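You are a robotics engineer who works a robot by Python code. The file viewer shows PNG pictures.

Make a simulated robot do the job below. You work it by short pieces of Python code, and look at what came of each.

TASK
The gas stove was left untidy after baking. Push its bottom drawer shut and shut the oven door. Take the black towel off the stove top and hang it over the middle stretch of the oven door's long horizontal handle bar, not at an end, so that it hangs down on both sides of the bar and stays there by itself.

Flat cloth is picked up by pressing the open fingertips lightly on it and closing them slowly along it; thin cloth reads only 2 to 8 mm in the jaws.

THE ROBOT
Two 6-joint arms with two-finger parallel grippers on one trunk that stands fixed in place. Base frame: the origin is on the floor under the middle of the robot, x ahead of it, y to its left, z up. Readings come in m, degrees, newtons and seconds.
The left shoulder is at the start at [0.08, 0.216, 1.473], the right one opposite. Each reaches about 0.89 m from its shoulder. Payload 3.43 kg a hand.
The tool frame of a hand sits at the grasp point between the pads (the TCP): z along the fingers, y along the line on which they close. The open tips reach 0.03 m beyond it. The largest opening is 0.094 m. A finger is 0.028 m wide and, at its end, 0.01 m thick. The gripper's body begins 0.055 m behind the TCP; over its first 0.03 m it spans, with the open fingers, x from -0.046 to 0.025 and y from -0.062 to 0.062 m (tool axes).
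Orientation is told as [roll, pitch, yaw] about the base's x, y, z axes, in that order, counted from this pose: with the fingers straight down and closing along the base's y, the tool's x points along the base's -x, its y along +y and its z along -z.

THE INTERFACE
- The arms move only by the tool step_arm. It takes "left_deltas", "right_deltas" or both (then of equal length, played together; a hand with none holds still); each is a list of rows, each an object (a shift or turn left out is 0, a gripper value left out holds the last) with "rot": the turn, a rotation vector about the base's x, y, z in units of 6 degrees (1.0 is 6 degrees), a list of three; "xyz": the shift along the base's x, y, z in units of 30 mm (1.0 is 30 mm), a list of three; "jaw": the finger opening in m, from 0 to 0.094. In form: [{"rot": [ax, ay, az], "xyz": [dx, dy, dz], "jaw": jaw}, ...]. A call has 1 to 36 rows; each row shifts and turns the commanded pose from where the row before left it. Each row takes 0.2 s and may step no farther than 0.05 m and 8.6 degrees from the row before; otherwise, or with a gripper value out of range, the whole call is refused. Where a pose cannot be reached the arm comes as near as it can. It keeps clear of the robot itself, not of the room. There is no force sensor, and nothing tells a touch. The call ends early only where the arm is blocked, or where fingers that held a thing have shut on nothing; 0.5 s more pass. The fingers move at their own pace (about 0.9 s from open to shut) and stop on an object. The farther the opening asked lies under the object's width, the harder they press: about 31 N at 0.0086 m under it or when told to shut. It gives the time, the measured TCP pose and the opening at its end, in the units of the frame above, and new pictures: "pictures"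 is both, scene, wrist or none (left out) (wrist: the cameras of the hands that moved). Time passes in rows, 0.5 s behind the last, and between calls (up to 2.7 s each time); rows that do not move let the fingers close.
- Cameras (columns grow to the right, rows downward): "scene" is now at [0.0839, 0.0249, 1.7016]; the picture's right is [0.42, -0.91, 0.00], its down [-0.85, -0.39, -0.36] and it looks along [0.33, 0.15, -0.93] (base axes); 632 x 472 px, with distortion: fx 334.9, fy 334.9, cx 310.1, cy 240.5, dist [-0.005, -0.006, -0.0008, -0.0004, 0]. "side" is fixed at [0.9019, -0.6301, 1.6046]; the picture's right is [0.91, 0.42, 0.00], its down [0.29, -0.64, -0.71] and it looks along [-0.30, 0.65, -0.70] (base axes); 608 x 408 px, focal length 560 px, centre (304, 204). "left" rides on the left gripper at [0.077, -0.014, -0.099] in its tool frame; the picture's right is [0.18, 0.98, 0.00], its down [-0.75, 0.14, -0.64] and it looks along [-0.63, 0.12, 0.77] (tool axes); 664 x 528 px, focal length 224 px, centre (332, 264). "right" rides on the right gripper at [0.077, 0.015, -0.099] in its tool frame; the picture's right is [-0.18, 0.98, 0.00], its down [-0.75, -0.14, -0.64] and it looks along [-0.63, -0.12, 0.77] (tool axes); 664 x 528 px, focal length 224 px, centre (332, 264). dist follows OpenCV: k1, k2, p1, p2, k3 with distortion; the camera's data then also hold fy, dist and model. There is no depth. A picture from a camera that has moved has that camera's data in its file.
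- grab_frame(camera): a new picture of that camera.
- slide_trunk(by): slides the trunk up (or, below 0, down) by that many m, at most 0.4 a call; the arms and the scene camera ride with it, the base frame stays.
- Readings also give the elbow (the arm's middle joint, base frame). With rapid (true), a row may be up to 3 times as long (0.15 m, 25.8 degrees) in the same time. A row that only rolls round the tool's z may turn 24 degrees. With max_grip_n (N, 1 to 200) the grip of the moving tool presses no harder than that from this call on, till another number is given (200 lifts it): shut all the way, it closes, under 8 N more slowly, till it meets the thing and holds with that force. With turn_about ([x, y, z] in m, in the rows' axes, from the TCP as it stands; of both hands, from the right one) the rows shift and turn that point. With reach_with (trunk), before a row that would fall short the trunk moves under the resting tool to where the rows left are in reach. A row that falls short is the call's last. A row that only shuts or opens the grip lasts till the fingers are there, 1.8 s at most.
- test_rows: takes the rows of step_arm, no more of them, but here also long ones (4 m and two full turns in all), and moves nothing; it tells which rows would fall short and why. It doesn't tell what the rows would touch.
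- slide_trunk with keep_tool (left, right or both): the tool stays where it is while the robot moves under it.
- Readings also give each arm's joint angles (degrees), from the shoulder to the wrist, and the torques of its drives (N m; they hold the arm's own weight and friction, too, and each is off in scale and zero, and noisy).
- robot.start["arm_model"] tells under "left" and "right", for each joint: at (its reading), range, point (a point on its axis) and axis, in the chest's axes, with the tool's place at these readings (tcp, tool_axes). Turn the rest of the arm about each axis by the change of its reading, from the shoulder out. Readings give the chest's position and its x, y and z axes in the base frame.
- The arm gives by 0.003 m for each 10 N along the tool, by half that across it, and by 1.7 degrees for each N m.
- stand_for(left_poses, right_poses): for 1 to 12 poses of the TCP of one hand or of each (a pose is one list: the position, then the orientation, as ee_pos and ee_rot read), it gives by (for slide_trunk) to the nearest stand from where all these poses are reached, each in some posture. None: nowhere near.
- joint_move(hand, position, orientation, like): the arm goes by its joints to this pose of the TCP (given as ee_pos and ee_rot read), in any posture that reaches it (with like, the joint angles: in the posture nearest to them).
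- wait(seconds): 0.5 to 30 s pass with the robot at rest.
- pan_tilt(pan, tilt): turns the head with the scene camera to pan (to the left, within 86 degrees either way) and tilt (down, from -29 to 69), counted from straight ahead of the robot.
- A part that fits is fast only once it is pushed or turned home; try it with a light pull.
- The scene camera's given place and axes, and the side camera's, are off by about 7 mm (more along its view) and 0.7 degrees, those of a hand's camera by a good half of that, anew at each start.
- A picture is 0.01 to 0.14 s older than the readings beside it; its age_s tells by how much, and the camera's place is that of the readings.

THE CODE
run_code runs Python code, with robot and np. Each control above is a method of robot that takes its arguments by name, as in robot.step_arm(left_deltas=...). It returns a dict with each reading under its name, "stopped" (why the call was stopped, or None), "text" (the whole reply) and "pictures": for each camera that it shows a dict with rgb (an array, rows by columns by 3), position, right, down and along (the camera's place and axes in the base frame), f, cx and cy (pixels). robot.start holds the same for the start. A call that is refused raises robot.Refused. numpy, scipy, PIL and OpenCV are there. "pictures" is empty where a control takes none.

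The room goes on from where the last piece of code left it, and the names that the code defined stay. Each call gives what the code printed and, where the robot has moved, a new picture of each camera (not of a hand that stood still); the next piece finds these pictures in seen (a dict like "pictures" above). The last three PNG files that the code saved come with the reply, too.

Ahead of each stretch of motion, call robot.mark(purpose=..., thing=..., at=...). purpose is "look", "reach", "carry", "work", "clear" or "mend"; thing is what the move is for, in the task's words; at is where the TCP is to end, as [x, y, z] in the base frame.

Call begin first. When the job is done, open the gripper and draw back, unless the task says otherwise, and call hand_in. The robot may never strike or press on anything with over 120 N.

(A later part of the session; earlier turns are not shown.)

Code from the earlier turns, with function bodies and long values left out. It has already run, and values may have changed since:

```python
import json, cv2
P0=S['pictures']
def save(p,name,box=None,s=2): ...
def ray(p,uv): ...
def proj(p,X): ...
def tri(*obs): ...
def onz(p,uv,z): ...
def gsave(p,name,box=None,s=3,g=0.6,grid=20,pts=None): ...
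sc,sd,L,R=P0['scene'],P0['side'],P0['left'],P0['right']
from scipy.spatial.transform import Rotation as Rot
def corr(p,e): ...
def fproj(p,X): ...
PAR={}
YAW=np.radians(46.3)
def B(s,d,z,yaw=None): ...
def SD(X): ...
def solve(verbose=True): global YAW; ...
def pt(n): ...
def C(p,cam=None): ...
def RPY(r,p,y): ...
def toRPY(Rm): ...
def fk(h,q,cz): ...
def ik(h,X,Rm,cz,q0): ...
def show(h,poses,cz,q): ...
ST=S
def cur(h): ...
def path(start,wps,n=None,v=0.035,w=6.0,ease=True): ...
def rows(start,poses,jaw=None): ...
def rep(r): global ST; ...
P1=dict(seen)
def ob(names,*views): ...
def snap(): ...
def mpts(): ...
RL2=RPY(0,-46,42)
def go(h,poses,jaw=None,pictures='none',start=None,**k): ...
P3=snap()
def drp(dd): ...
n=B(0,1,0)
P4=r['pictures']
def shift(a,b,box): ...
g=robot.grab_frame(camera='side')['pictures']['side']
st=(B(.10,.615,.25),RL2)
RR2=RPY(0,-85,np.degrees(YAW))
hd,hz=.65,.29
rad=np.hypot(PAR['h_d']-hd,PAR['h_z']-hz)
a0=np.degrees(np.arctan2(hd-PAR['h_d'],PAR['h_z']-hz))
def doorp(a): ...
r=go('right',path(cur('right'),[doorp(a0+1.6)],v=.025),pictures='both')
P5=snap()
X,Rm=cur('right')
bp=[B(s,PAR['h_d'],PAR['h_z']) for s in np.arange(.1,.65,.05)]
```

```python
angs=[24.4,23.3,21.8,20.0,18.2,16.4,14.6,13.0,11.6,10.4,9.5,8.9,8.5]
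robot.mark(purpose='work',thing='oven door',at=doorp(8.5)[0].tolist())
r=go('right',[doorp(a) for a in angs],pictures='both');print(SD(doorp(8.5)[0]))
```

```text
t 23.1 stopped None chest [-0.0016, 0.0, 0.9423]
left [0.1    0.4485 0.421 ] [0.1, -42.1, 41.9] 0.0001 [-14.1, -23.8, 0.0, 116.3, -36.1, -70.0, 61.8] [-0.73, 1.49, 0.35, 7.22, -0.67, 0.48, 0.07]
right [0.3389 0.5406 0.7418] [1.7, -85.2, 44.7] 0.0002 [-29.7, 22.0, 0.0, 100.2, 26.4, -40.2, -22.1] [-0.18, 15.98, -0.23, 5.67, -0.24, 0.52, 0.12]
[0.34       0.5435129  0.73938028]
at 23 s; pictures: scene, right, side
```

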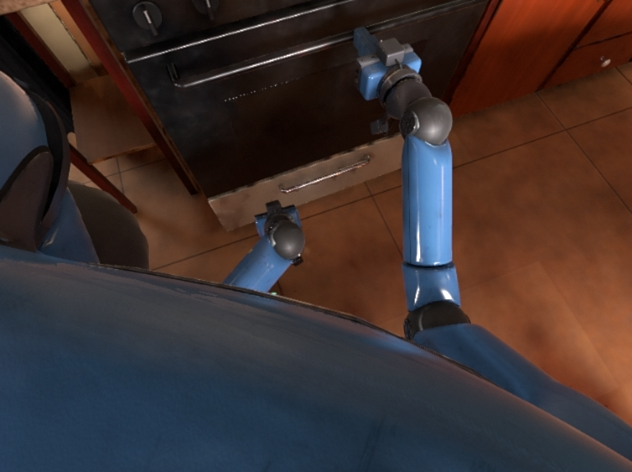

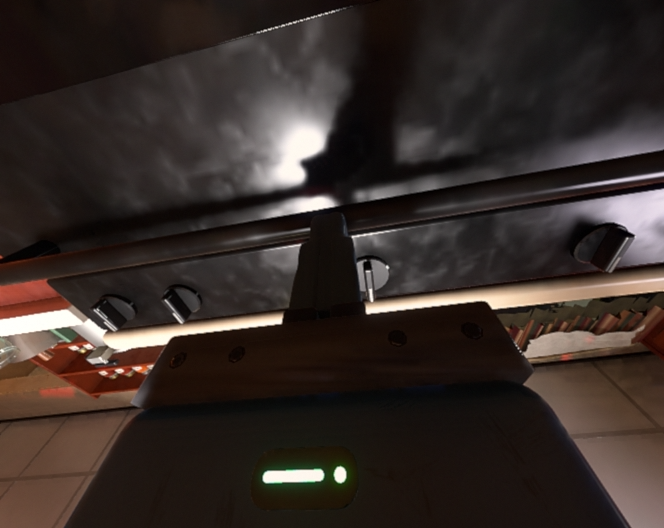

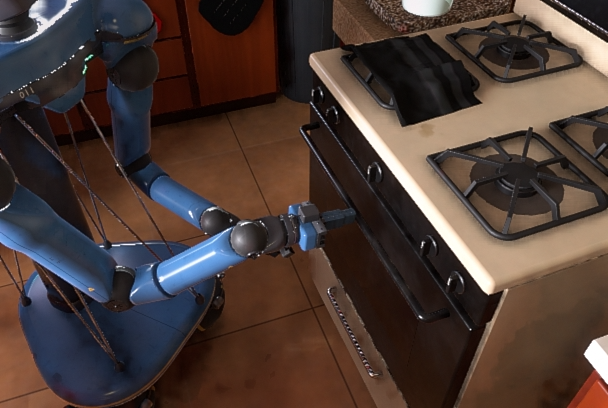

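```python
P6=snap();p=PAR
mp=[B(s,.6365,.767) for s in(p['doL'],p['doR'])]+[B(p['doR'],.6676,z) for z in(.7,.6,.5)]
gsave(C(P6['side']),'d.png',(400,260,530,400),8,0.45,10,mp)
gsave(C(P6['scene']),'s.png',(100,20,240,120),9,0.45,10,mp)
```

```text
at 23 s; pictures: d.png, s.png
```

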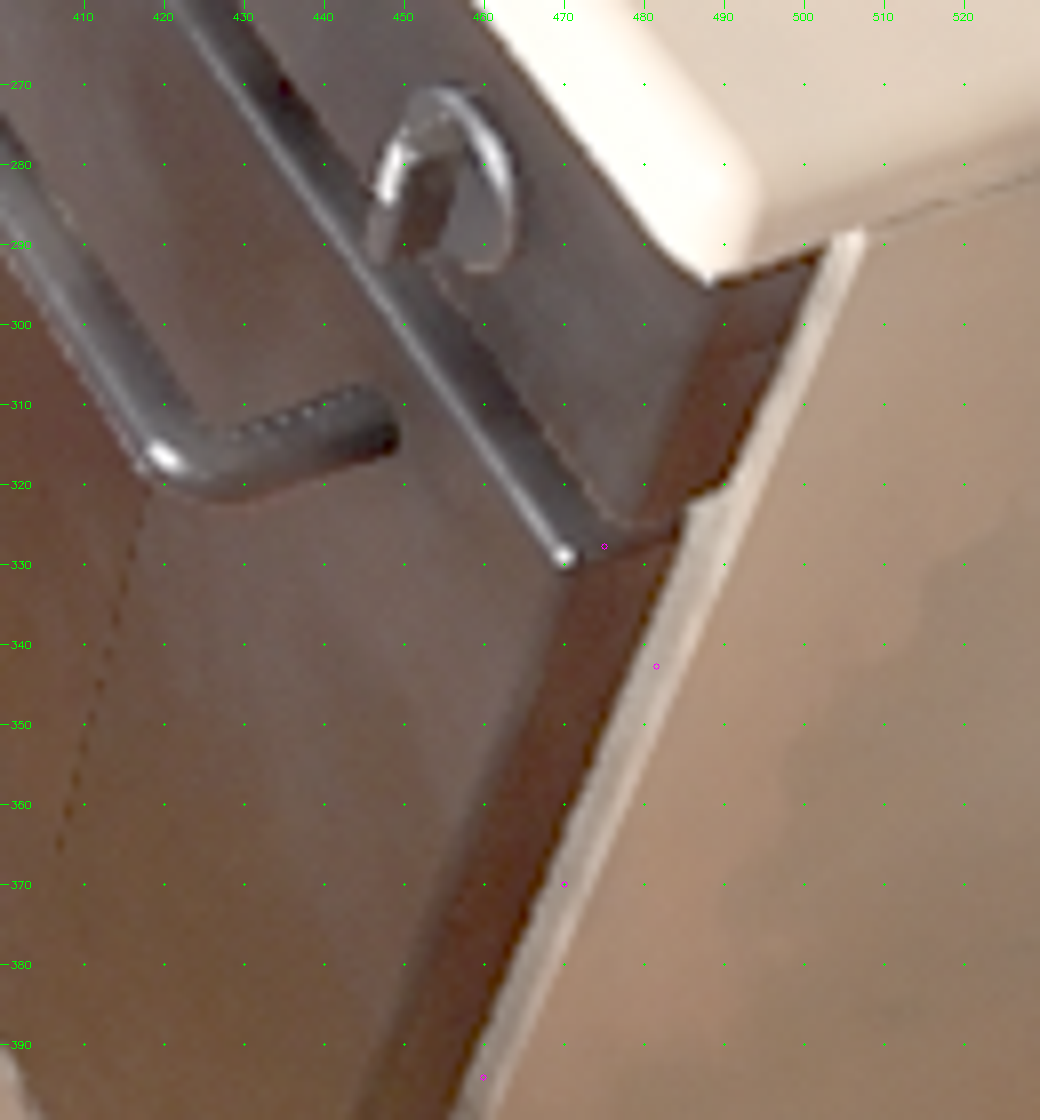

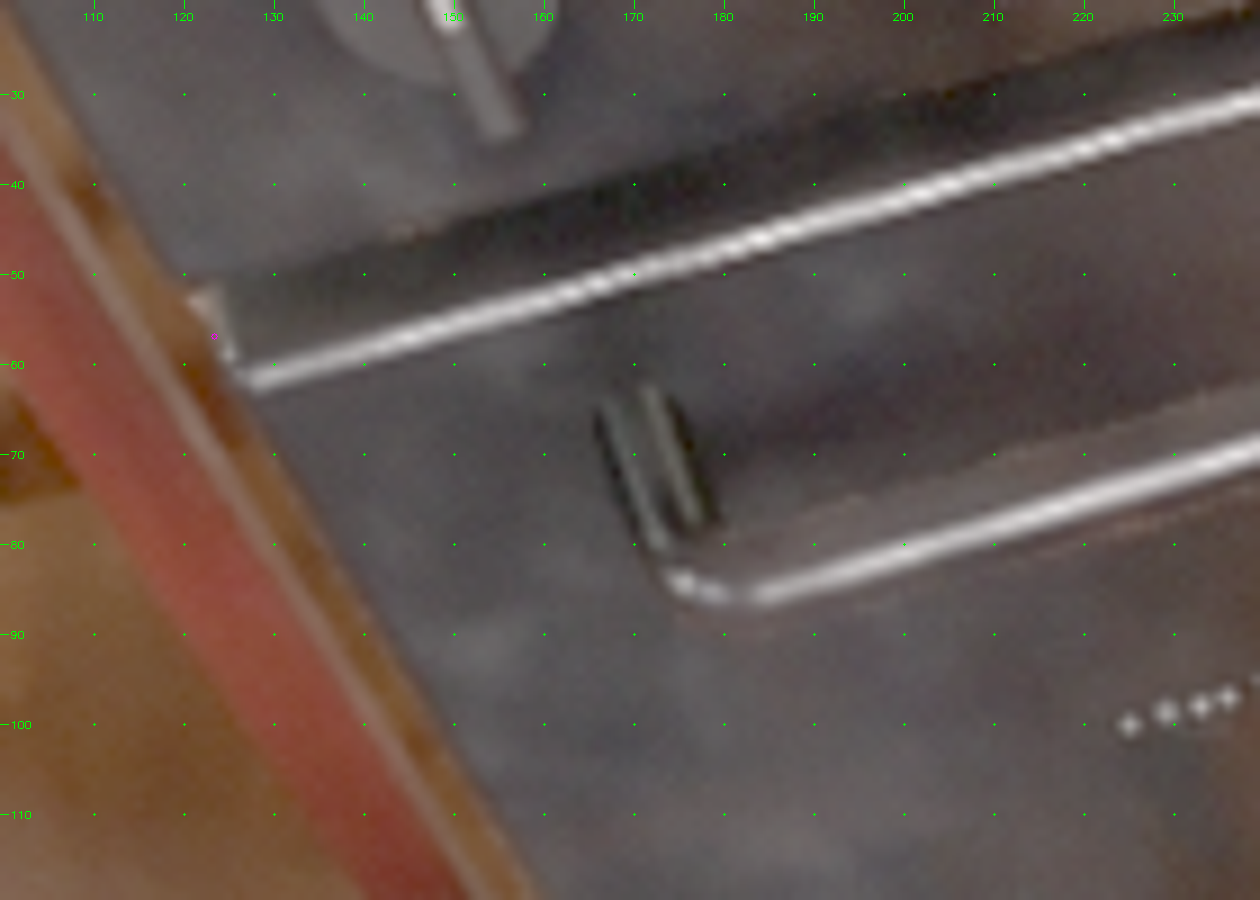

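```python
st=doorp(8.5)
r=go('right',[doorp(a) for a in (8.1,7.7,7.35)],start=st,pictures='both');print(SD(doorp(7.35)[0]))
g=robot.grab_frame(camera='side')['pictures']['side'];g['cam']='side'
print('side',shift(P6['side'],g,(410,300,452,330)))
gsave(C(g),'d.png',(400,260,530,400),8,0.45,10,mp)
```

```text
t 23.9 stopped None chest [-0.0024, -0.0023, 0.9421]
left [0.0995 0.4485 0.4204] [0.1, -42.1, 41.9] 0.0001 [-14.0, -23.8, 0.0, 116.3, -36.1, -70.0, 61.7] [-0.15, 1.33, -0.01, 7.2, -0.61, 0.55, 0.0]
right [0.3394 0.5428 0.7422] [1.8, -84.9, 44.8] 0.0002 [-29.8, 22.6, 0.0, 99.4, 26.3, -40.4, -22.0] [-0.23, 20.02, -0.31, 5.82, -0.09, 1.56, 0.2]
[0.34       0.55247539 0.74062792]
side (0.968, array([ 1.18, -0.46], dtype=float32))
at 24 s; pictures: scene, side, d.png
```

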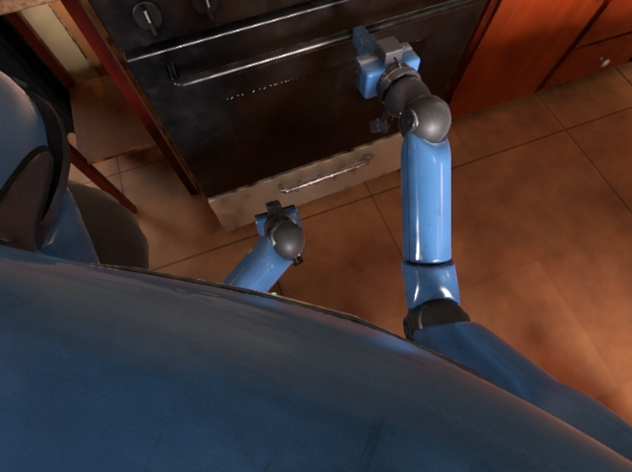

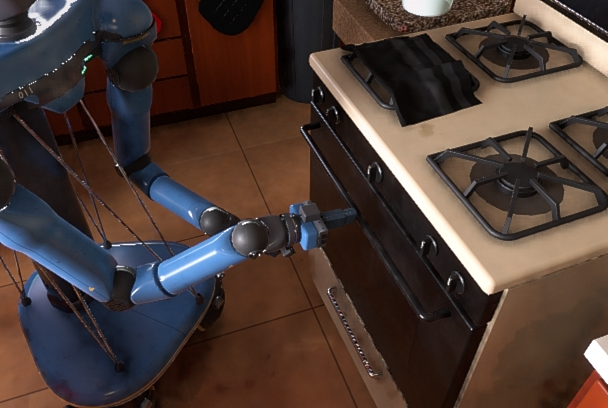

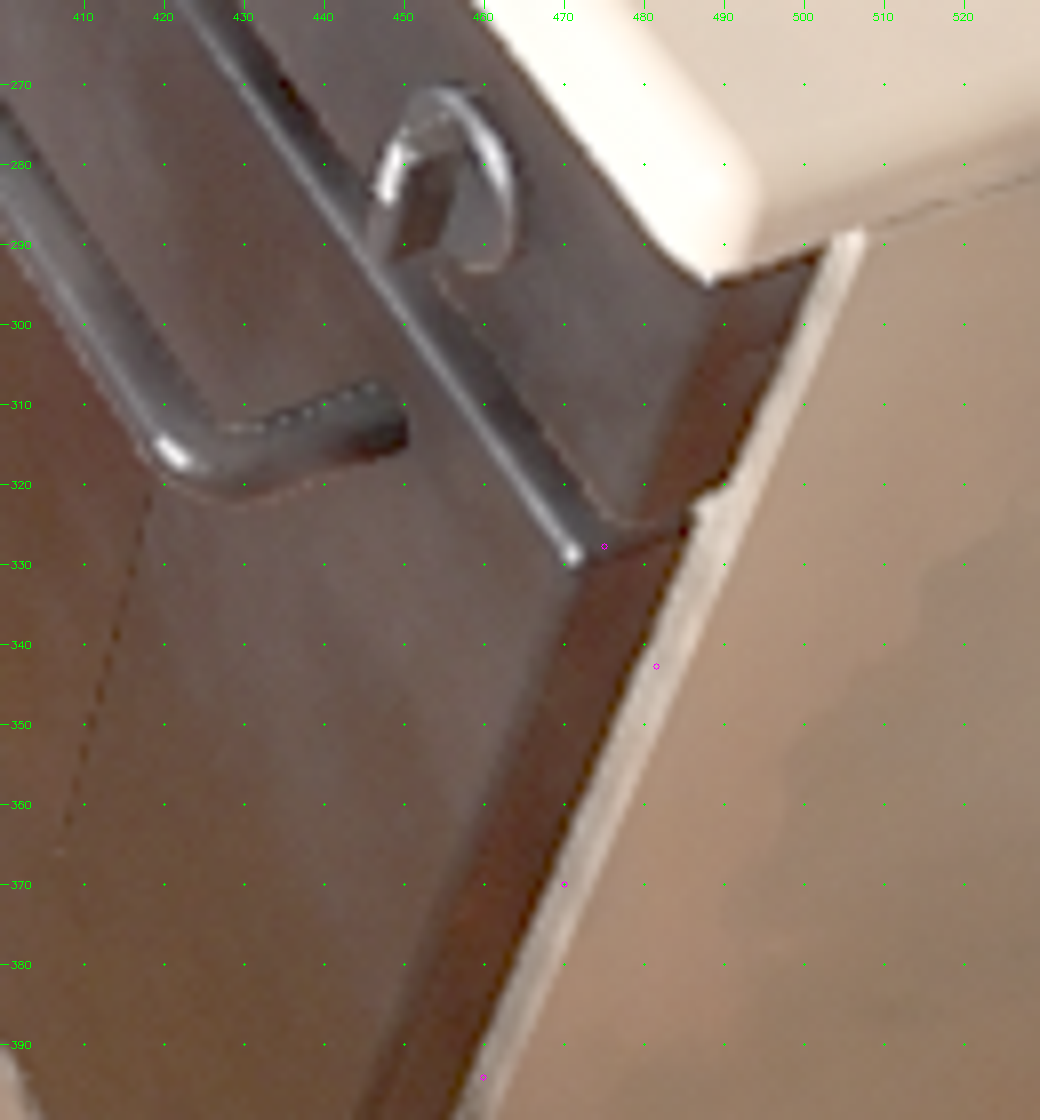

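```python
Y=np.degrees(YAW);u=B(1,0,0);n=B(0,1,0);ez=np.array([0,0,1.])
def rv(ax,deg): return Rot.from_rotvec(np.array(ax)*np.radians(deg)).as_matrix()
park=(B(.56,.43,.76),RPY(0,-55,70))
q=ST['right_joint angles']
for cz in(.942,1.1,1.25): q=show('right',[park],cz,q)
print()
for cz in(1.2,1.27):
  q=ST['left_joint angles'];print(cz)
  q=show('left',[(B(.15,.6,1.03),RPY(0,-20,Y)),(B(.25,.79,.96),rv(n,28)@RPY(0,-25,Y)),(B(.29,.79,.935),RPY(0,-15,Y)),(B(.29,.79,.935),RPY(0,-10,Y)),(B(.28,.70,1.2),RPY(0,-10,Y-45)),(B(.31,.6,1.1),RPY(0,-10,Y-90)),(B(.31,.6,.9),RPY(0,-10,Y-90)),(B(.31,.48,.66),RPY(0,-10,Y-90))],cz,q)
```

```text
[0.56 0.43 0.76] [  2.  46.   0.  80.  52. -98. -50.] 0.0 elbow [ 0.37 -0.22  0.72] [0.42 0.09 0.72] wrist [ 0.64 -0.23  0.88] cam [ 0.66 -0.19  0.75]
[0.56 0.43 0.76] [  2.  37.   0.  67.  51. -84. -68.] 0.0 elbow [ 0.33 -0.22  0.83] [0.39 0.06 0.83] wrist [ 0.64 -0.23  0.88] cam [ 0.66 -0.19  0.75]
[0.56 0.43 0.76] [  2.  43.   0.  29.  59. -65. -95.] 0.0 elbow [ 0.35 -0.22  1.01] [0.41 0.08 1.01] wrist [ 0.64 -0.23  0.88] cam [ 0.66 -0.19  0.75]

1.2
[0.15 0.6  1.03] [   7.   24.    0.  130.  -22. -115.   22.] 74.8 elbow [0.26 0.24 0.88] [0.03 0.35 0.88] wrist [0.43 0.26 1.15] cam [0.45 0.25 1.1 ]
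[0.25 0.79 0.96] [   5.   62.    0.   45.  -38. -102.   25.] 0.0 elbow [0.42 0.25 1.06] [0.13 0.47 1.06] wrist [0.73 0.28 1.12] cam [0.67 0.3  1.01]
[0.29  0.79  0.935] [ 11.  62.   0.  47.  -9. -97.  34.] 0.0 elbow [0.41 0.28 1.06] [0.11 0.48 1.06] wrist [0.72 0.33 1.13] cam [0.69 0.3  1.01]
[0.29  0.79  0.935] [ 11.  67.   0.  39.  -6. -97.  34.] 0.0 elbow [0.42 0.28 1.09] [0.11 0.5  1.09] wrist [0.73 0.35 1.14] cam [0.69 0.31 1.02]
[0.28 0.7  1.2 ] [  10.  107.    0.    2.    1. -111.   -8.] 45.0 elbow [0.41 0.27 1.34] [0.11 0.48 1.34] wrist [0.72 0.33 1.41] cam [0.59 0.31 1.28]
[0.31 0.6  1.1 ] [   3.   98.    0.    2.    7. -115.  -46.] 90.7 elbow [0.43 0.23 1.29] [0.15 0.47 1.29] wrist [0.75 0.25 1.31] cam [0.57 0.29 1.18]
[0.31 0.6  0.9 ] [  3.  79.   0.   2.   8. -97. -49.] 89.7 elbow [0.44 0.24 1.17] [0.16 0.48 1.17] wrist [0.75 0.26 1.09] cam [0.57 0.29 0.98]
[0.31 0.48 0.66] [ -6.  56.   0.   2.   8. -71. -42.] 81.7 elbow [0.4  0.18 1.03] [0.17 0.4  1.03] wrist [0.65 0.15 0.83] cam [0.49 0.2  0.74]
1.27
[0.15 0.6  1.03] [   8.   20.    0.  126.  -17. -115.   26.] 46.4 elbow [0.23 0.24 0.94] [0.01 0.33 0.94] wrist [0.44 0.27 1.18] cam [0.45 0.25 1.1 ]
[0.25 0.79 0.96] [  5.  60.   0.  37. -37. -93.  31.] 0.0 elbow [0.41 0.25 1.12] [0.13 0.46 1.12] wrist [0.73 0.28 1.12] cam [0.67 0.3  1.01]
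[0.29  0.79  0.935] [ 11.  59.   0.  41.  -9. -88.  35.] 0.0 elbow [0.4  0.28 1.12] [0.1  0.48 1.12] wrist [0.72 0.33 1.13] cam [0.69 0.3  1.01]
[0.29  0.79  0.935] [ 11.  65.   0.  29.  -6. -86.  35.] 0.0 elbow [0.42 0.28 1.15] [0.11 0.49 1.15] wrist [0.73 0.35 1.14] cam [0.69 0.31 1.02]
[0.28 0.7  1.2 ] [  10.   94.    0.   17.    2. -115.   -8.] 58.8 elbow [0.43 0.28 1.33] [0.12 0.5  1.33] wrist [0.74 0.33 1.41] cam [0.59 0.31 1.28]
[0.31 0.6  1.1 ] [   3.   91.    0.    2.    7. -110.  -47.] 95.3 elbow [0.44 0.24 1.32] [0.16 0.47 1.32] wrist [0.76 0.25 1.3 ] cam [0.57 0.29 1.18]
[0.31 0.6  0.9 ] [  4.  73.   0.   2.   8. -89. -50.] 79.7 elbow [0.44 0.24 1.2 ] [0.15 0.47 1.2 ] wrist [0.73 0.26 1.08] cam [0.57 0.29 0.98]
[0.31 0.48 0.66] [ -7.  50.   0.   2.   9. -56. -43.] 53.2 elbow [0.38 0.18 1.06] [0.15 0.39 1.06] wrist [0.6  0.16 0.84] cam [0.49 0.2  0.74]
at 24 s; pictures: none, as the robot has not moved
```

```python
def show(h,poses,cz,q):
    for X,Rm in poses:
        q=np.array(q,float);q[3]=max(q[3],35)
        q,e=ik(h,X,Rm,cz,q);_,_,pts=fk(h,q,cz)
        print(SD(X).round(3),q.round(0),round(e,1),'elbow',SD(pts[3]).round(2),'wrist',SD(pts[5]).round(2),'cam',SD(X+Rm@np.array([.077,0,-.099])).round(2))
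    return q
park=(B(.55,.41,.78),RPY(0,-50,72))
st=doorp(7.35)
pr=path(st,[(B(.37,.49,.748),RPY(0,-80,Y+3)),park],v=.035)
t=robot.test_rows(right_deltas=rows(st,pr))['text'];print(t)
if 'every row' in t:
    robot.mark(purpose='clear',thing='oven door',at=park[0].tolist())
    r=go('right',pr,start=st)
    robot.mark(purpose='reach',thing='black towel',at=B(.25,.78,1.0).tolist())
    r=robot.slide_trunk(by=0.33,keep_tool='right');rep(r)
```

```text
every row is in reach
t 26.5 stopped None chest [-0.0001, 0.0004, 0.9413]
left [0.0997 0.4486 0.4201] [0.0, -41.9, 41.9] 0.0001 [-14.0, -23.9, 0.0, 116.3, -36.2, -69.9, 61.8] [-0.71, 1.19, 0.33, 7.14, -0.68, 0.42, 0.06]
right [0.5503 0.4109 0.7799] [0.3, -50.3, 71.4] 0.0002 [1.5, 47.6, 0.0, 84.5, 50.0, -105.4, -47.2] [0.94, 19.95, 0.27, 9.03, 0.3, 0.62, 0.29]
t 31.8 stopped None chest [0.0004, 0.0002, 1.2721]
left [0.1003 0.4492 0.7488] [0.0, -41.9, 41.9] 0.0001 [-14.0, -23.9, 0.0, 116.3, -36.1, -69.9, 61.8] [-0.4, 1.12, -0.11, 6.8, -0.7, 0.58, 0.06]
right [0.5497 0.4114 0.7801] [-0.1, -50.1, 71.7] 0.0002 [1.4, 36.9, 0.0, 42.7, 51.2, -70.3, -87.3] [0.72, 19.04, -0.11, 8.81, 0.66, 0.17, 0.17]
at 32 s; pictures: scene, right, left, side
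```

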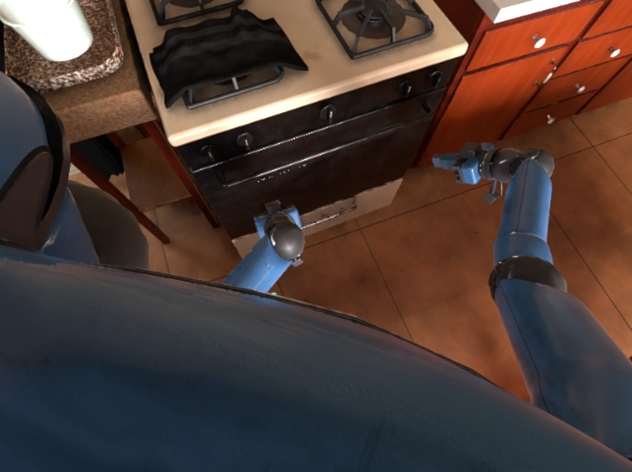

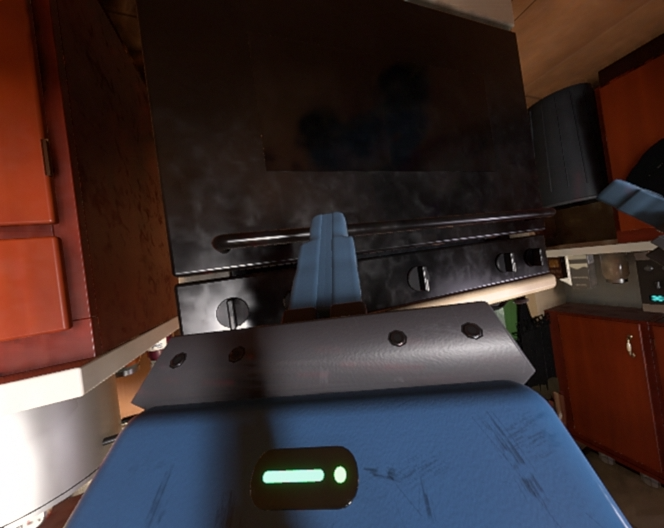

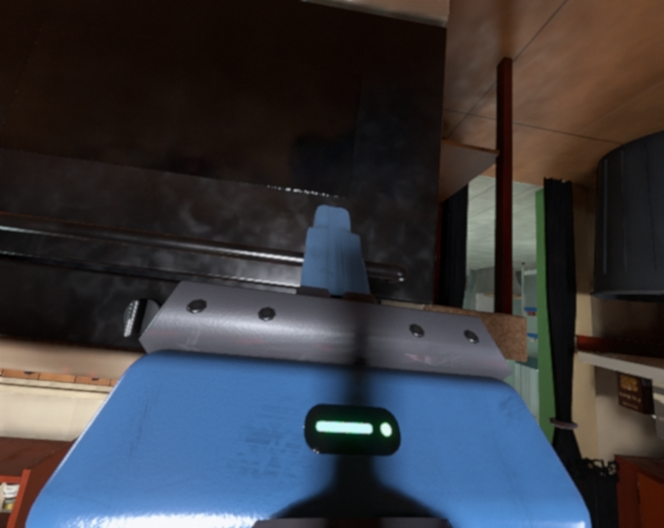

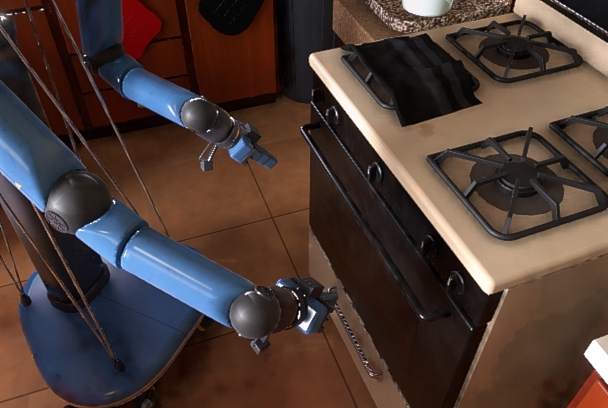

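```python
P7=snap()
print('door moved?',shift(g,P7['side'],(410,300,452,330)))
gsave(C(P7['scene']),'s.png',(140,0,480,200),4.5,0.5,20)
gsave(C(P7['side']),'d.png',(380,40,608,260),6,0.5,10)
gsave(C(P0['right']),'r.png',(440,40,664,340),4.5,0.5,20)
```

```text
door moved? (0.986, array([-0.  ,  0.05], dtype=float32))
at 32 s; pictures: s.png, d.png, r.png
```

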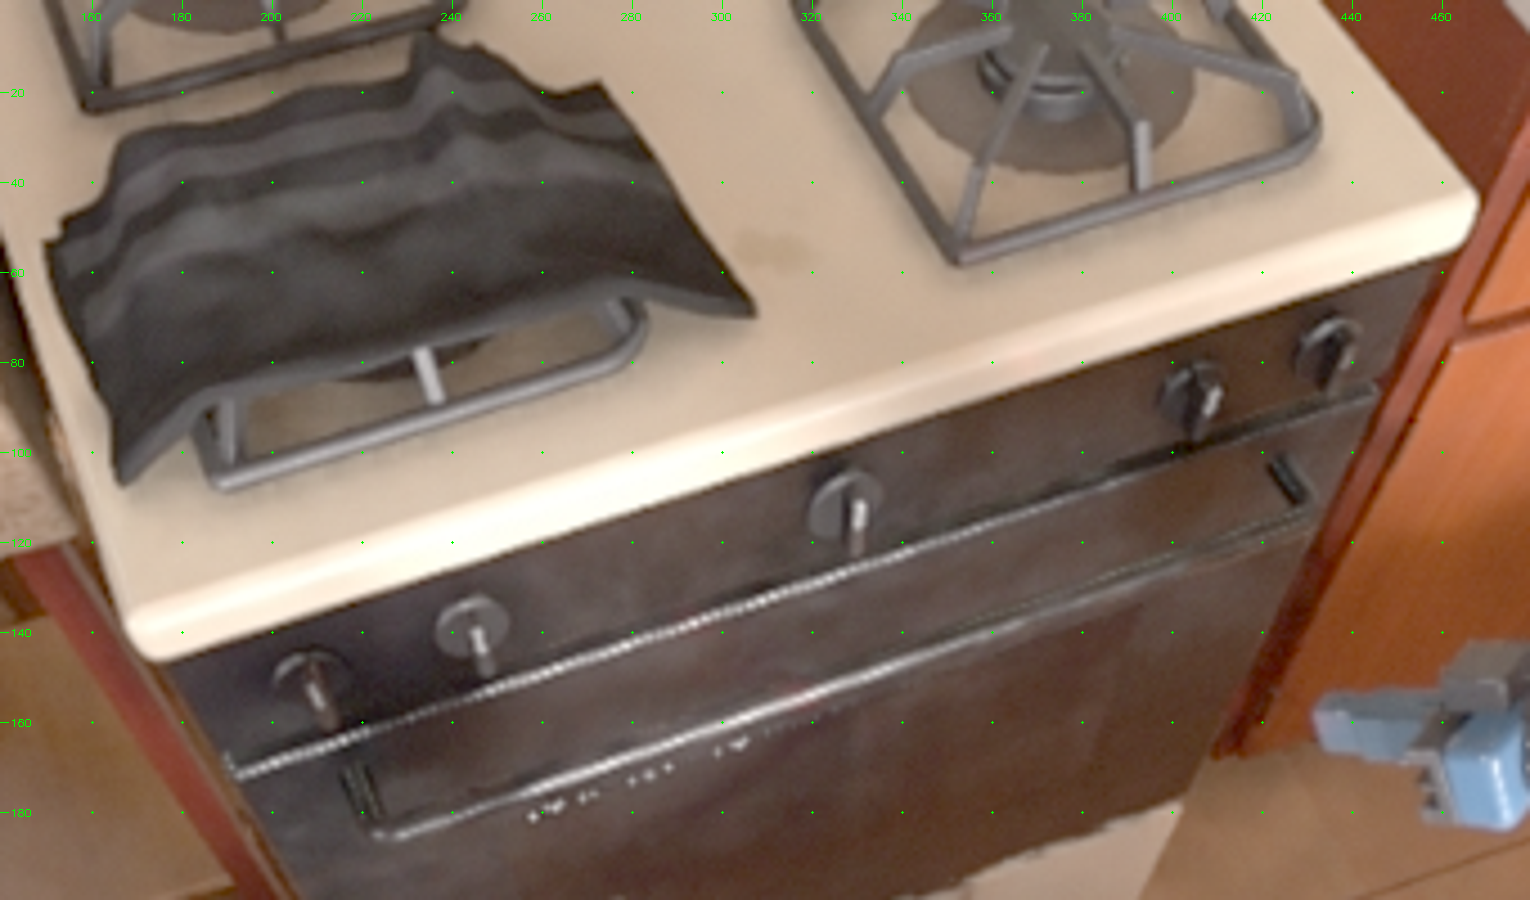

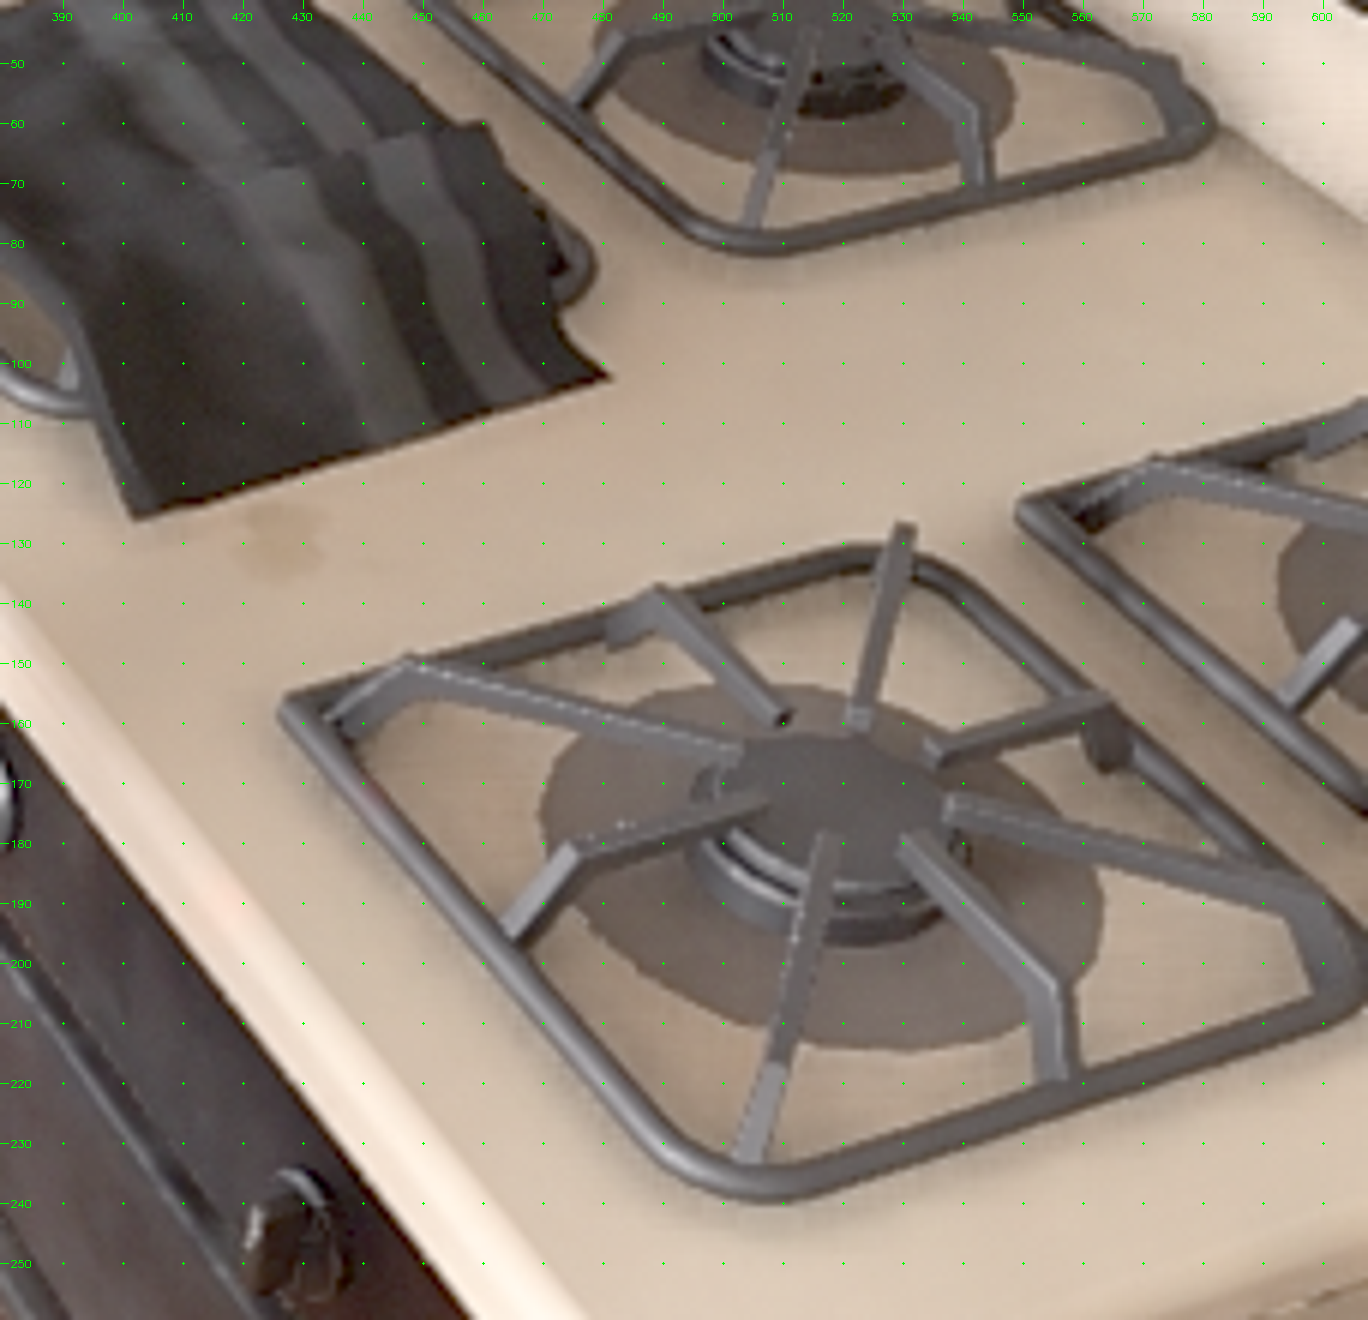

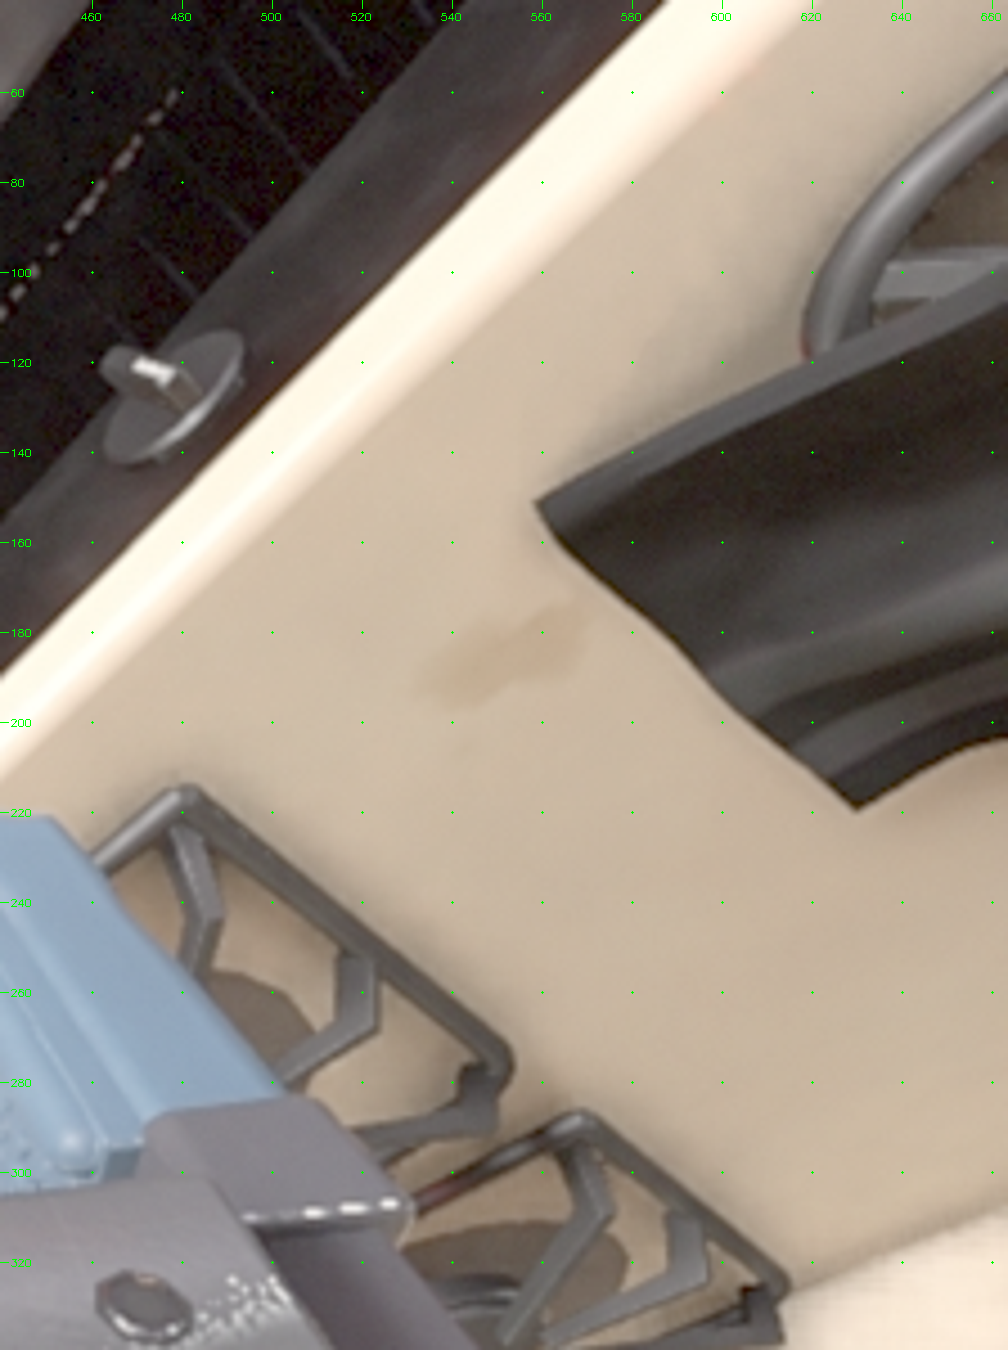

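```python
print('knee',SD(tri((C(P7['side']),(475,180.5)),(C(P7['scene']),(393,26.5)),(C(P1['scene']),(377.5,91.5)))[0]),SD(tri((C(P7['side']),(489.5,137.5)),(C(P7['scene']),(339,12.5)),(C(R),(521,268.5)))[0]))
RG=RPY(0,-10,Y);RT=rv(n,5)@RG
hov=(B(.262,.785,.995),RT)
pl=path(cur('left'),[(B(.14,.52,.95),RPY(0,-40,44)),(B(.21,.68,1.035),RPY(0,-24,Y)),hov],v=.04)
show('left',pl,1.272,ST['left_joint angles'])
t=robot.test_rows(left_deltas=rows(cur('left'),pl))['text'];print(t)
if 'every row' in t:
    robot.mark(purpose='reach',thing='black towel',at=B(.262,.79,.94).tolist())
    r=go('left',pl,jaw=.016,pictures='both')
```

```text
knee [0.51621708 0.70911769 0.9416    ] [0.419801   0.80676536 0.9384    ]
[0.102 0.452 0.762] [-14. -23.   0. 118. -35. -72.  60.] 0.0 elbow [-0.19  0.16  0.92] wrist [0.09 0.32 0.91] cam [0.09 0.33 0.78]
[0.106 0.457 0.789] [-13. -22.   0. 122. -34. -76.  56.] 0.0 elbow [-0.18  0.16  0.92] wrist [0.1  0.32 0.94] cam [0.1  0.33 0.81]
[0.111 0.465 0.826] [-12. -20.   0. 127. -33. -82.  51.] 0.0 elbow [-0.16  0.17  0.92] wrist [0.1  0.33 0.98] cam [0.1  0.34 0.85]
[0.118 0.475 0.862] [-10. -16.   0. 131. -32. -89.  46.] 0.0 elbow [-0.14  0.18  0.91] wrist [0.11 0.34 1.02] cam [0.11 0.35 0.89]
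[0.125 0.489 0.897] [ -9. -11.   0. 134. -31. -95.  41.] 0.0 elbow [-0.12  0.19  0.91] wrist [0.12 0.36 1.05] cam [0.12 0.37 0.92]
[0.133 0.506 0.93 ] [  -7.   -5.    0.  135.  -30. -101.   37.] 0.0 elbow [-0.09  0.21  0.91] wrist [0.13 0.37 1.09] cam [0.13 0.38 0.96]
[0.144 0.528 0.96 ] [  -4.    2.    0.  135.  -29. -107.   32.] 0.0 elbow [-0.05  0.24  0.91] wrist [0.14 0.4  1.12] cam [0.14 0.41 0.99]
[0.155 0.555 0.986] [  -1.   11.    0.  131.  -27. -113.   28.] 0.0 elbow [-0.01  0.28  0.92] wrist [0.15 0.44 1.15] cam [0.15 0.43 1.02]
[0.168 0.586 1.008] [   2.   18.    0.  126.  -24. -115.   27.] 6.0 elbow [0.01 0.32 0.94] wrist [0.16 0.47 1.18] cam [0.17 0.47 1.05]
[0.183 0.619 1.025] [   5.   24.    0.  119.  -22. -115.   26.] 12.5 elbow [0.03 0.35 0.96] wrist [0.18 0.51 1.19] cam [0.18 0.5  1.07]
[0.198 0.653 1.034] [   7.   31.    0.  110.  -19. -115.   27.] 13.7 elbow [0.05 0.38 0.98] wrist [0.19 0.55 1.21] cam [0.2  0.54 1.09]
[0.213 0.687 1.034] [   9.   38.    0.   99.  -16. -115.   28.] 9.6 elbow [0.06 0.41 1.01] wrist [0.21 0.6  1.22] cam [0.21 0.58 1.1 ]
[0.229 0.72  1.027] [  10.   45.    0.   85.  -14. -115.   29.] 1.1 elbow [0.08 0.44 1.04] wrist [0.24 0.65 1.22] cam [0.23 0.62 1.1 ]
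[0.245 0.752 1.013] [  11.   52.    0.   69.  -12. -111.   30.] 0.0 elbow [0.09 0.46 1.08] wrist [0.26 0.7  1.21] cam [0.25 0.65 1.09]
[0.256 0.774 1.001] [  12.   58.    0.   54.  -11. -105.   31.] 0.0 elbow [0.1  0.48 1.11] wrist [0.27 0.73 1.2 ] cam [0.26 0.68 1.08]
[0.262 0.785 0.995] [  12.   63.    0.   44.  -10. -101.   32.] 0.0 elbow [0.1  0.49 1.14] wrist [0.28 0.75 1.2 ] cam [0.27 0.69 1.08]
left hand would fall short: row 9, 10, 11 (row 9: joint 5 at its end (1 is at the shoulder); short by 0.017 m and 2.0 degrees; another posture of the arm reaches the last pose; with reach_with the robot looks for a place from which the rows are in reach)
at 32 s; pictures: scene, side
```

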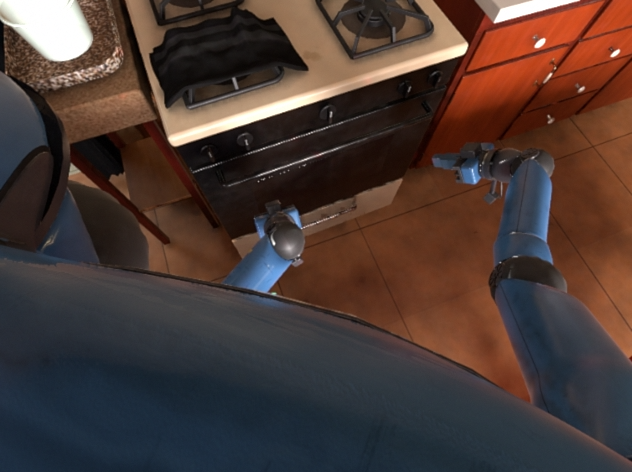

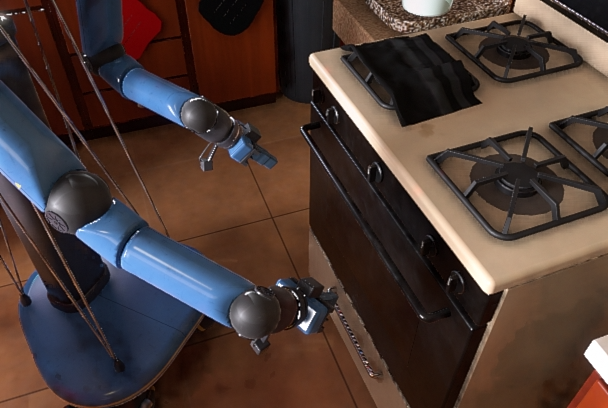

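```python
hov=(B(.262,.785,.985),RT)
pl=path(cur('left'),[(B(.145,.53,.935),RPY(0,-42,44)),(B(.215,.68,1.015),RPY(0,-29,Y)),hov],v=.04)
t=robot.test_rows(left_deltas=rows(cur('left'),pl))['text'];print(t)
if 'every row' in t:
    robot.mark(purpose='reach',thing='black towel',at=B(.262,.79,.94).tolist())
    r=go('left',pl,jaw=.016,pictures='both')
```

```text
every row is in reach
t 35.5 stopped None chest [0.0006, 0.0002, 1.272]
left [0.2604 0.7863 0.9864] [5.2, -10.1, 45.7] 0.0158 [12.1, 62.2, 0.0, 43.8, -10.0, -100.4, 31.8] [-0.76, 22.78, 0.0, 7.16, -0.15, 0.13, 0.05]
right [0.5498 0.4114 0.7801] [0.0, -50.0, 71.7] 0.0002 [1.4, 36.8, 0.0, 42.9, 51.1, -70.4, -87.2] [1.06, 19.05, 0.72, 8.62, 0.66, 0.05, 0.09]
at 35 s; pictures: scene, left, side
```

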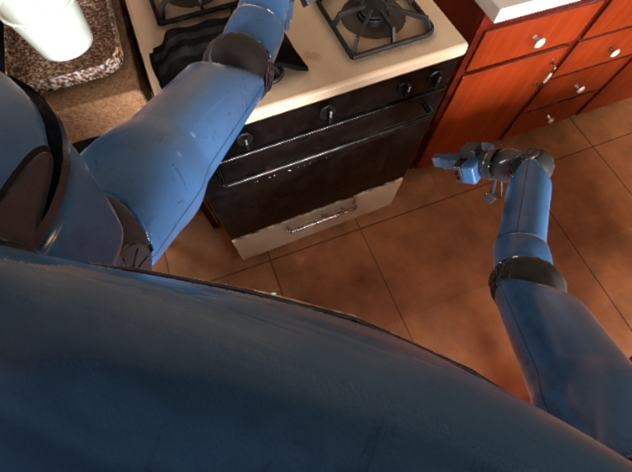

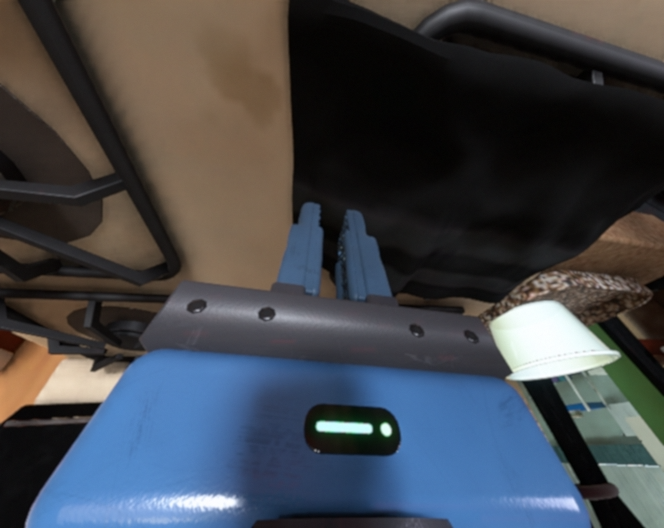

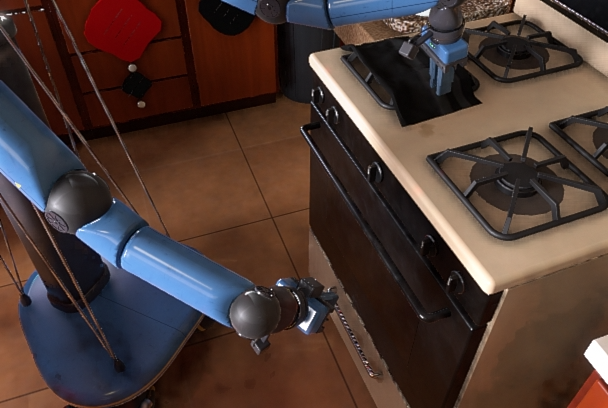

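```python
P8=snap();p=PAR
X,Rm=cur('left')
mp=[B(*[p[k] for k in pt(a)]) for a in('tFR','tBR','stain','g1')]+[B(.283,.793,.907),B(.4198,.8068,.9384),B(.401,.8068,.91)]+[X+Rm@[.012,b,.03] for b in(-.008,.008,-.018,.018)]
gsave(C(P8['left']),'l.png',(0,0,664,340),2.3,0.45,20,mp)
gsave(C(P8['side']),'d.png',(370,20,510,150),8,0.45,10,mp)
for uv in[(291,60),(293,120),(295,180),(293,215)]: print(SD(onz(C(P8['left']),uv,.907)))
```

```text
[0.29044211 0.72037018 0.907     ]
[0.28759696 0.74965764 0.907     ]
[0.28353524 0.79199193 0.907     ]
[0.28303777 0.82723072 0.907     ]
at 35 s; pictures: l.png, d.png
```

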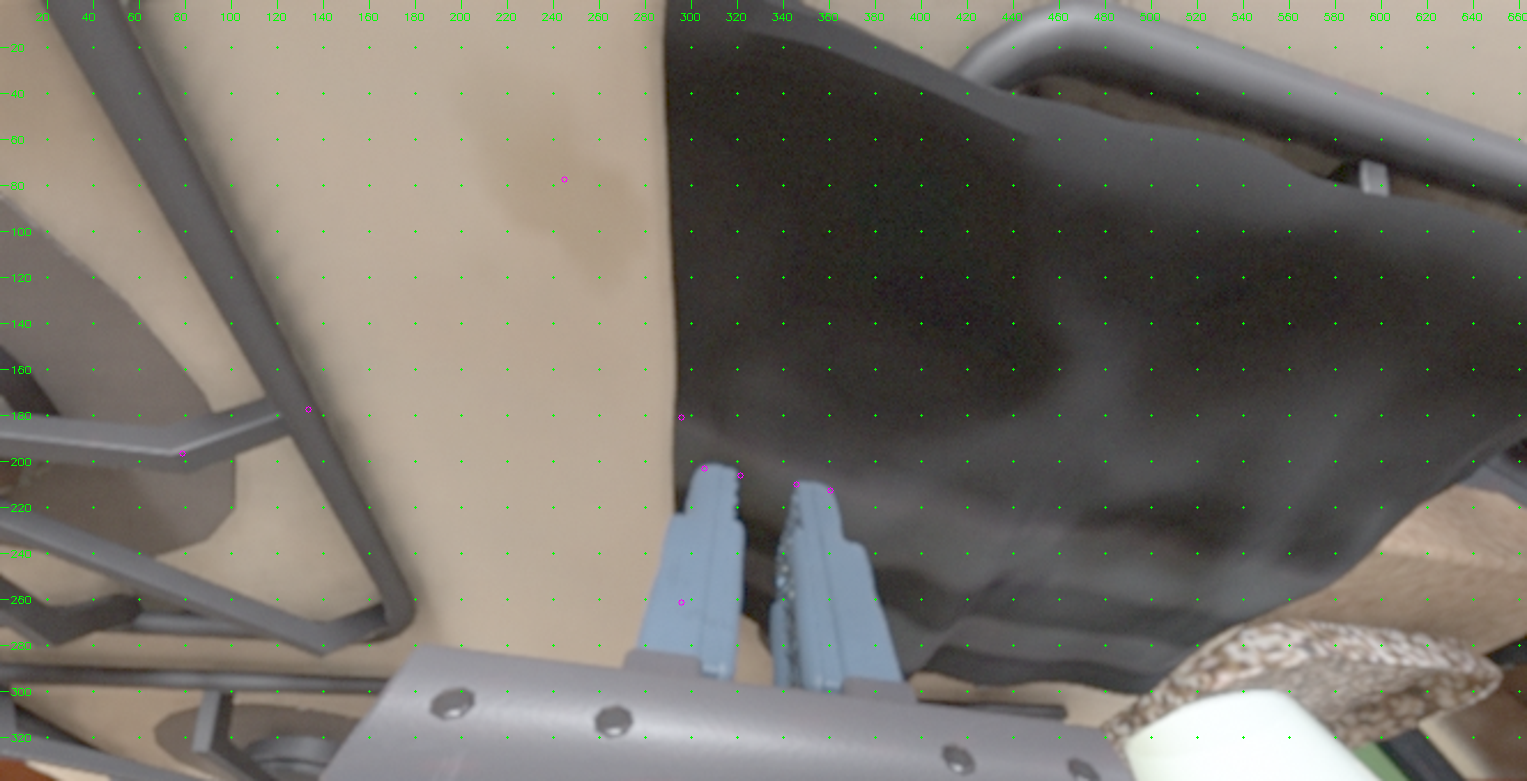

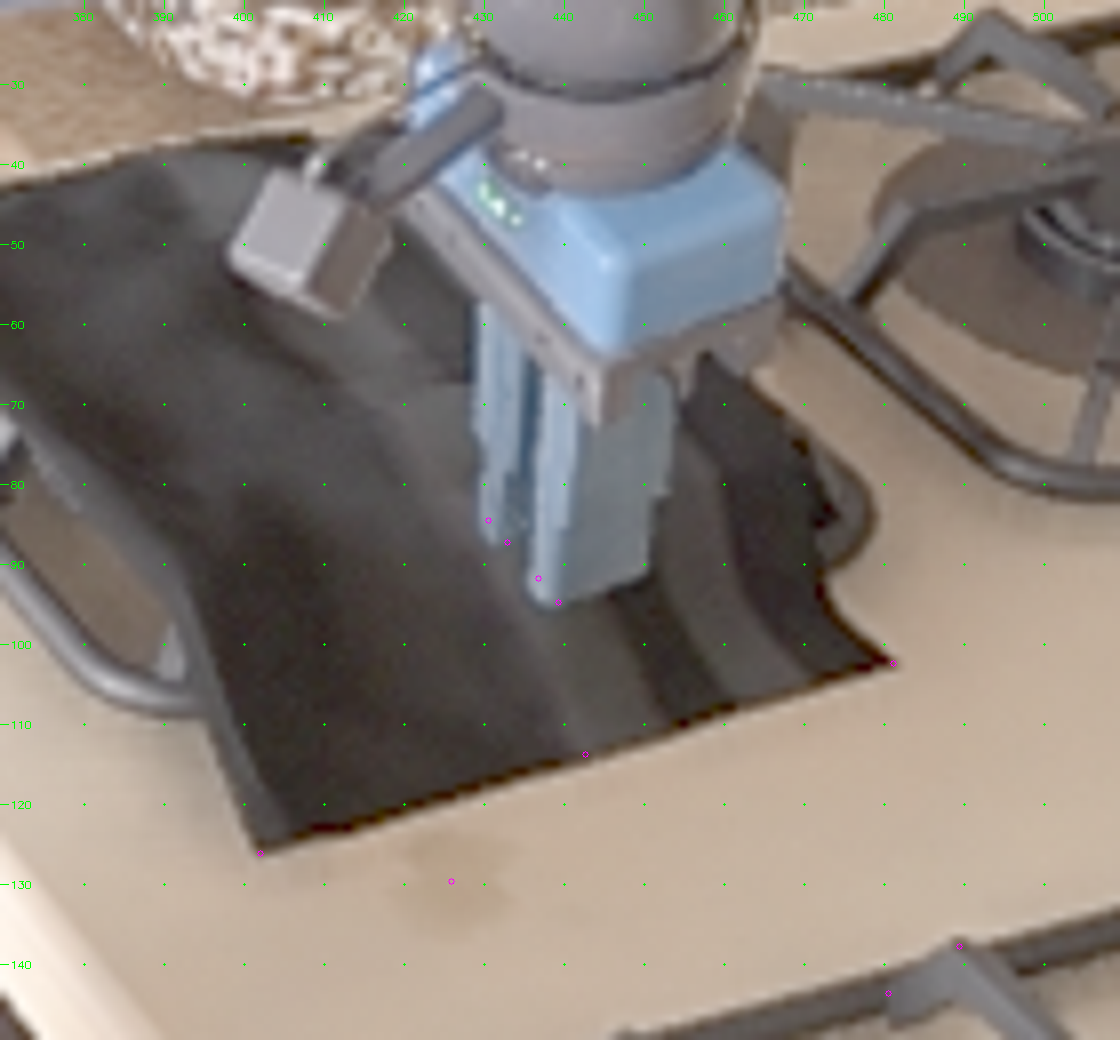

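```python
def tip_pose(s,d,z,o,Rm): return B(s,d,z)-Rm@np.array([0,-(o/2+.005),.03]),Rm
def tips(h='left'):
    X,Rm=cur(h);o=ST[h+'_opening']
    return [SD(X+Rm@np.array([0,b*(o/2+.005),.03])).round(4) for b in(-1,1)]
print(tips())
ps=[tip_pose(.2715,.797,z,.016,RT) for z in(.947,.934,.922,.914,.910,.908)]
robot.mark(purpose='reach',thing='black towel',at=ps[-1][0].tolist())
r=go('left',ps,pictures='both');CMD=ps[-1];print(tips(),SD(CMD[0]))
```

```text
[array([0.2706, 0.7916, 0.9558]), array([0.2449, 0.7915, 0.9581])]
t 36.7 stopped None chest [0.0005, 0.0002, 1.272]
left [0.2625 0.7922 0.9397] [5.1, -10.1, 45.7] 0.0157 [12.2, 62.4, 0.0, 35.1, -9.9, -91.8, 33.1] [-0.52, 20.83, 0.03, 5.81, 0.04, 0.27, 0.06]
right [0.5498 0.4114 0.7803] [-0.1, -50.0, 71.7] 0.0002 [1.4, 36.8, 0.0, 42.8, 51.1, -70.4, -87.2] [1.16, 19.36, 0.55, 8.63, 0.53, 0.15, 0.21]
[array([0.2727, 0.7975, 0.9092]), array([0.2471, 0.7974, 0.9114])] [0.26112442 0.79179055 0.93856483]
at 37 s; pictures: scene, left, side
```

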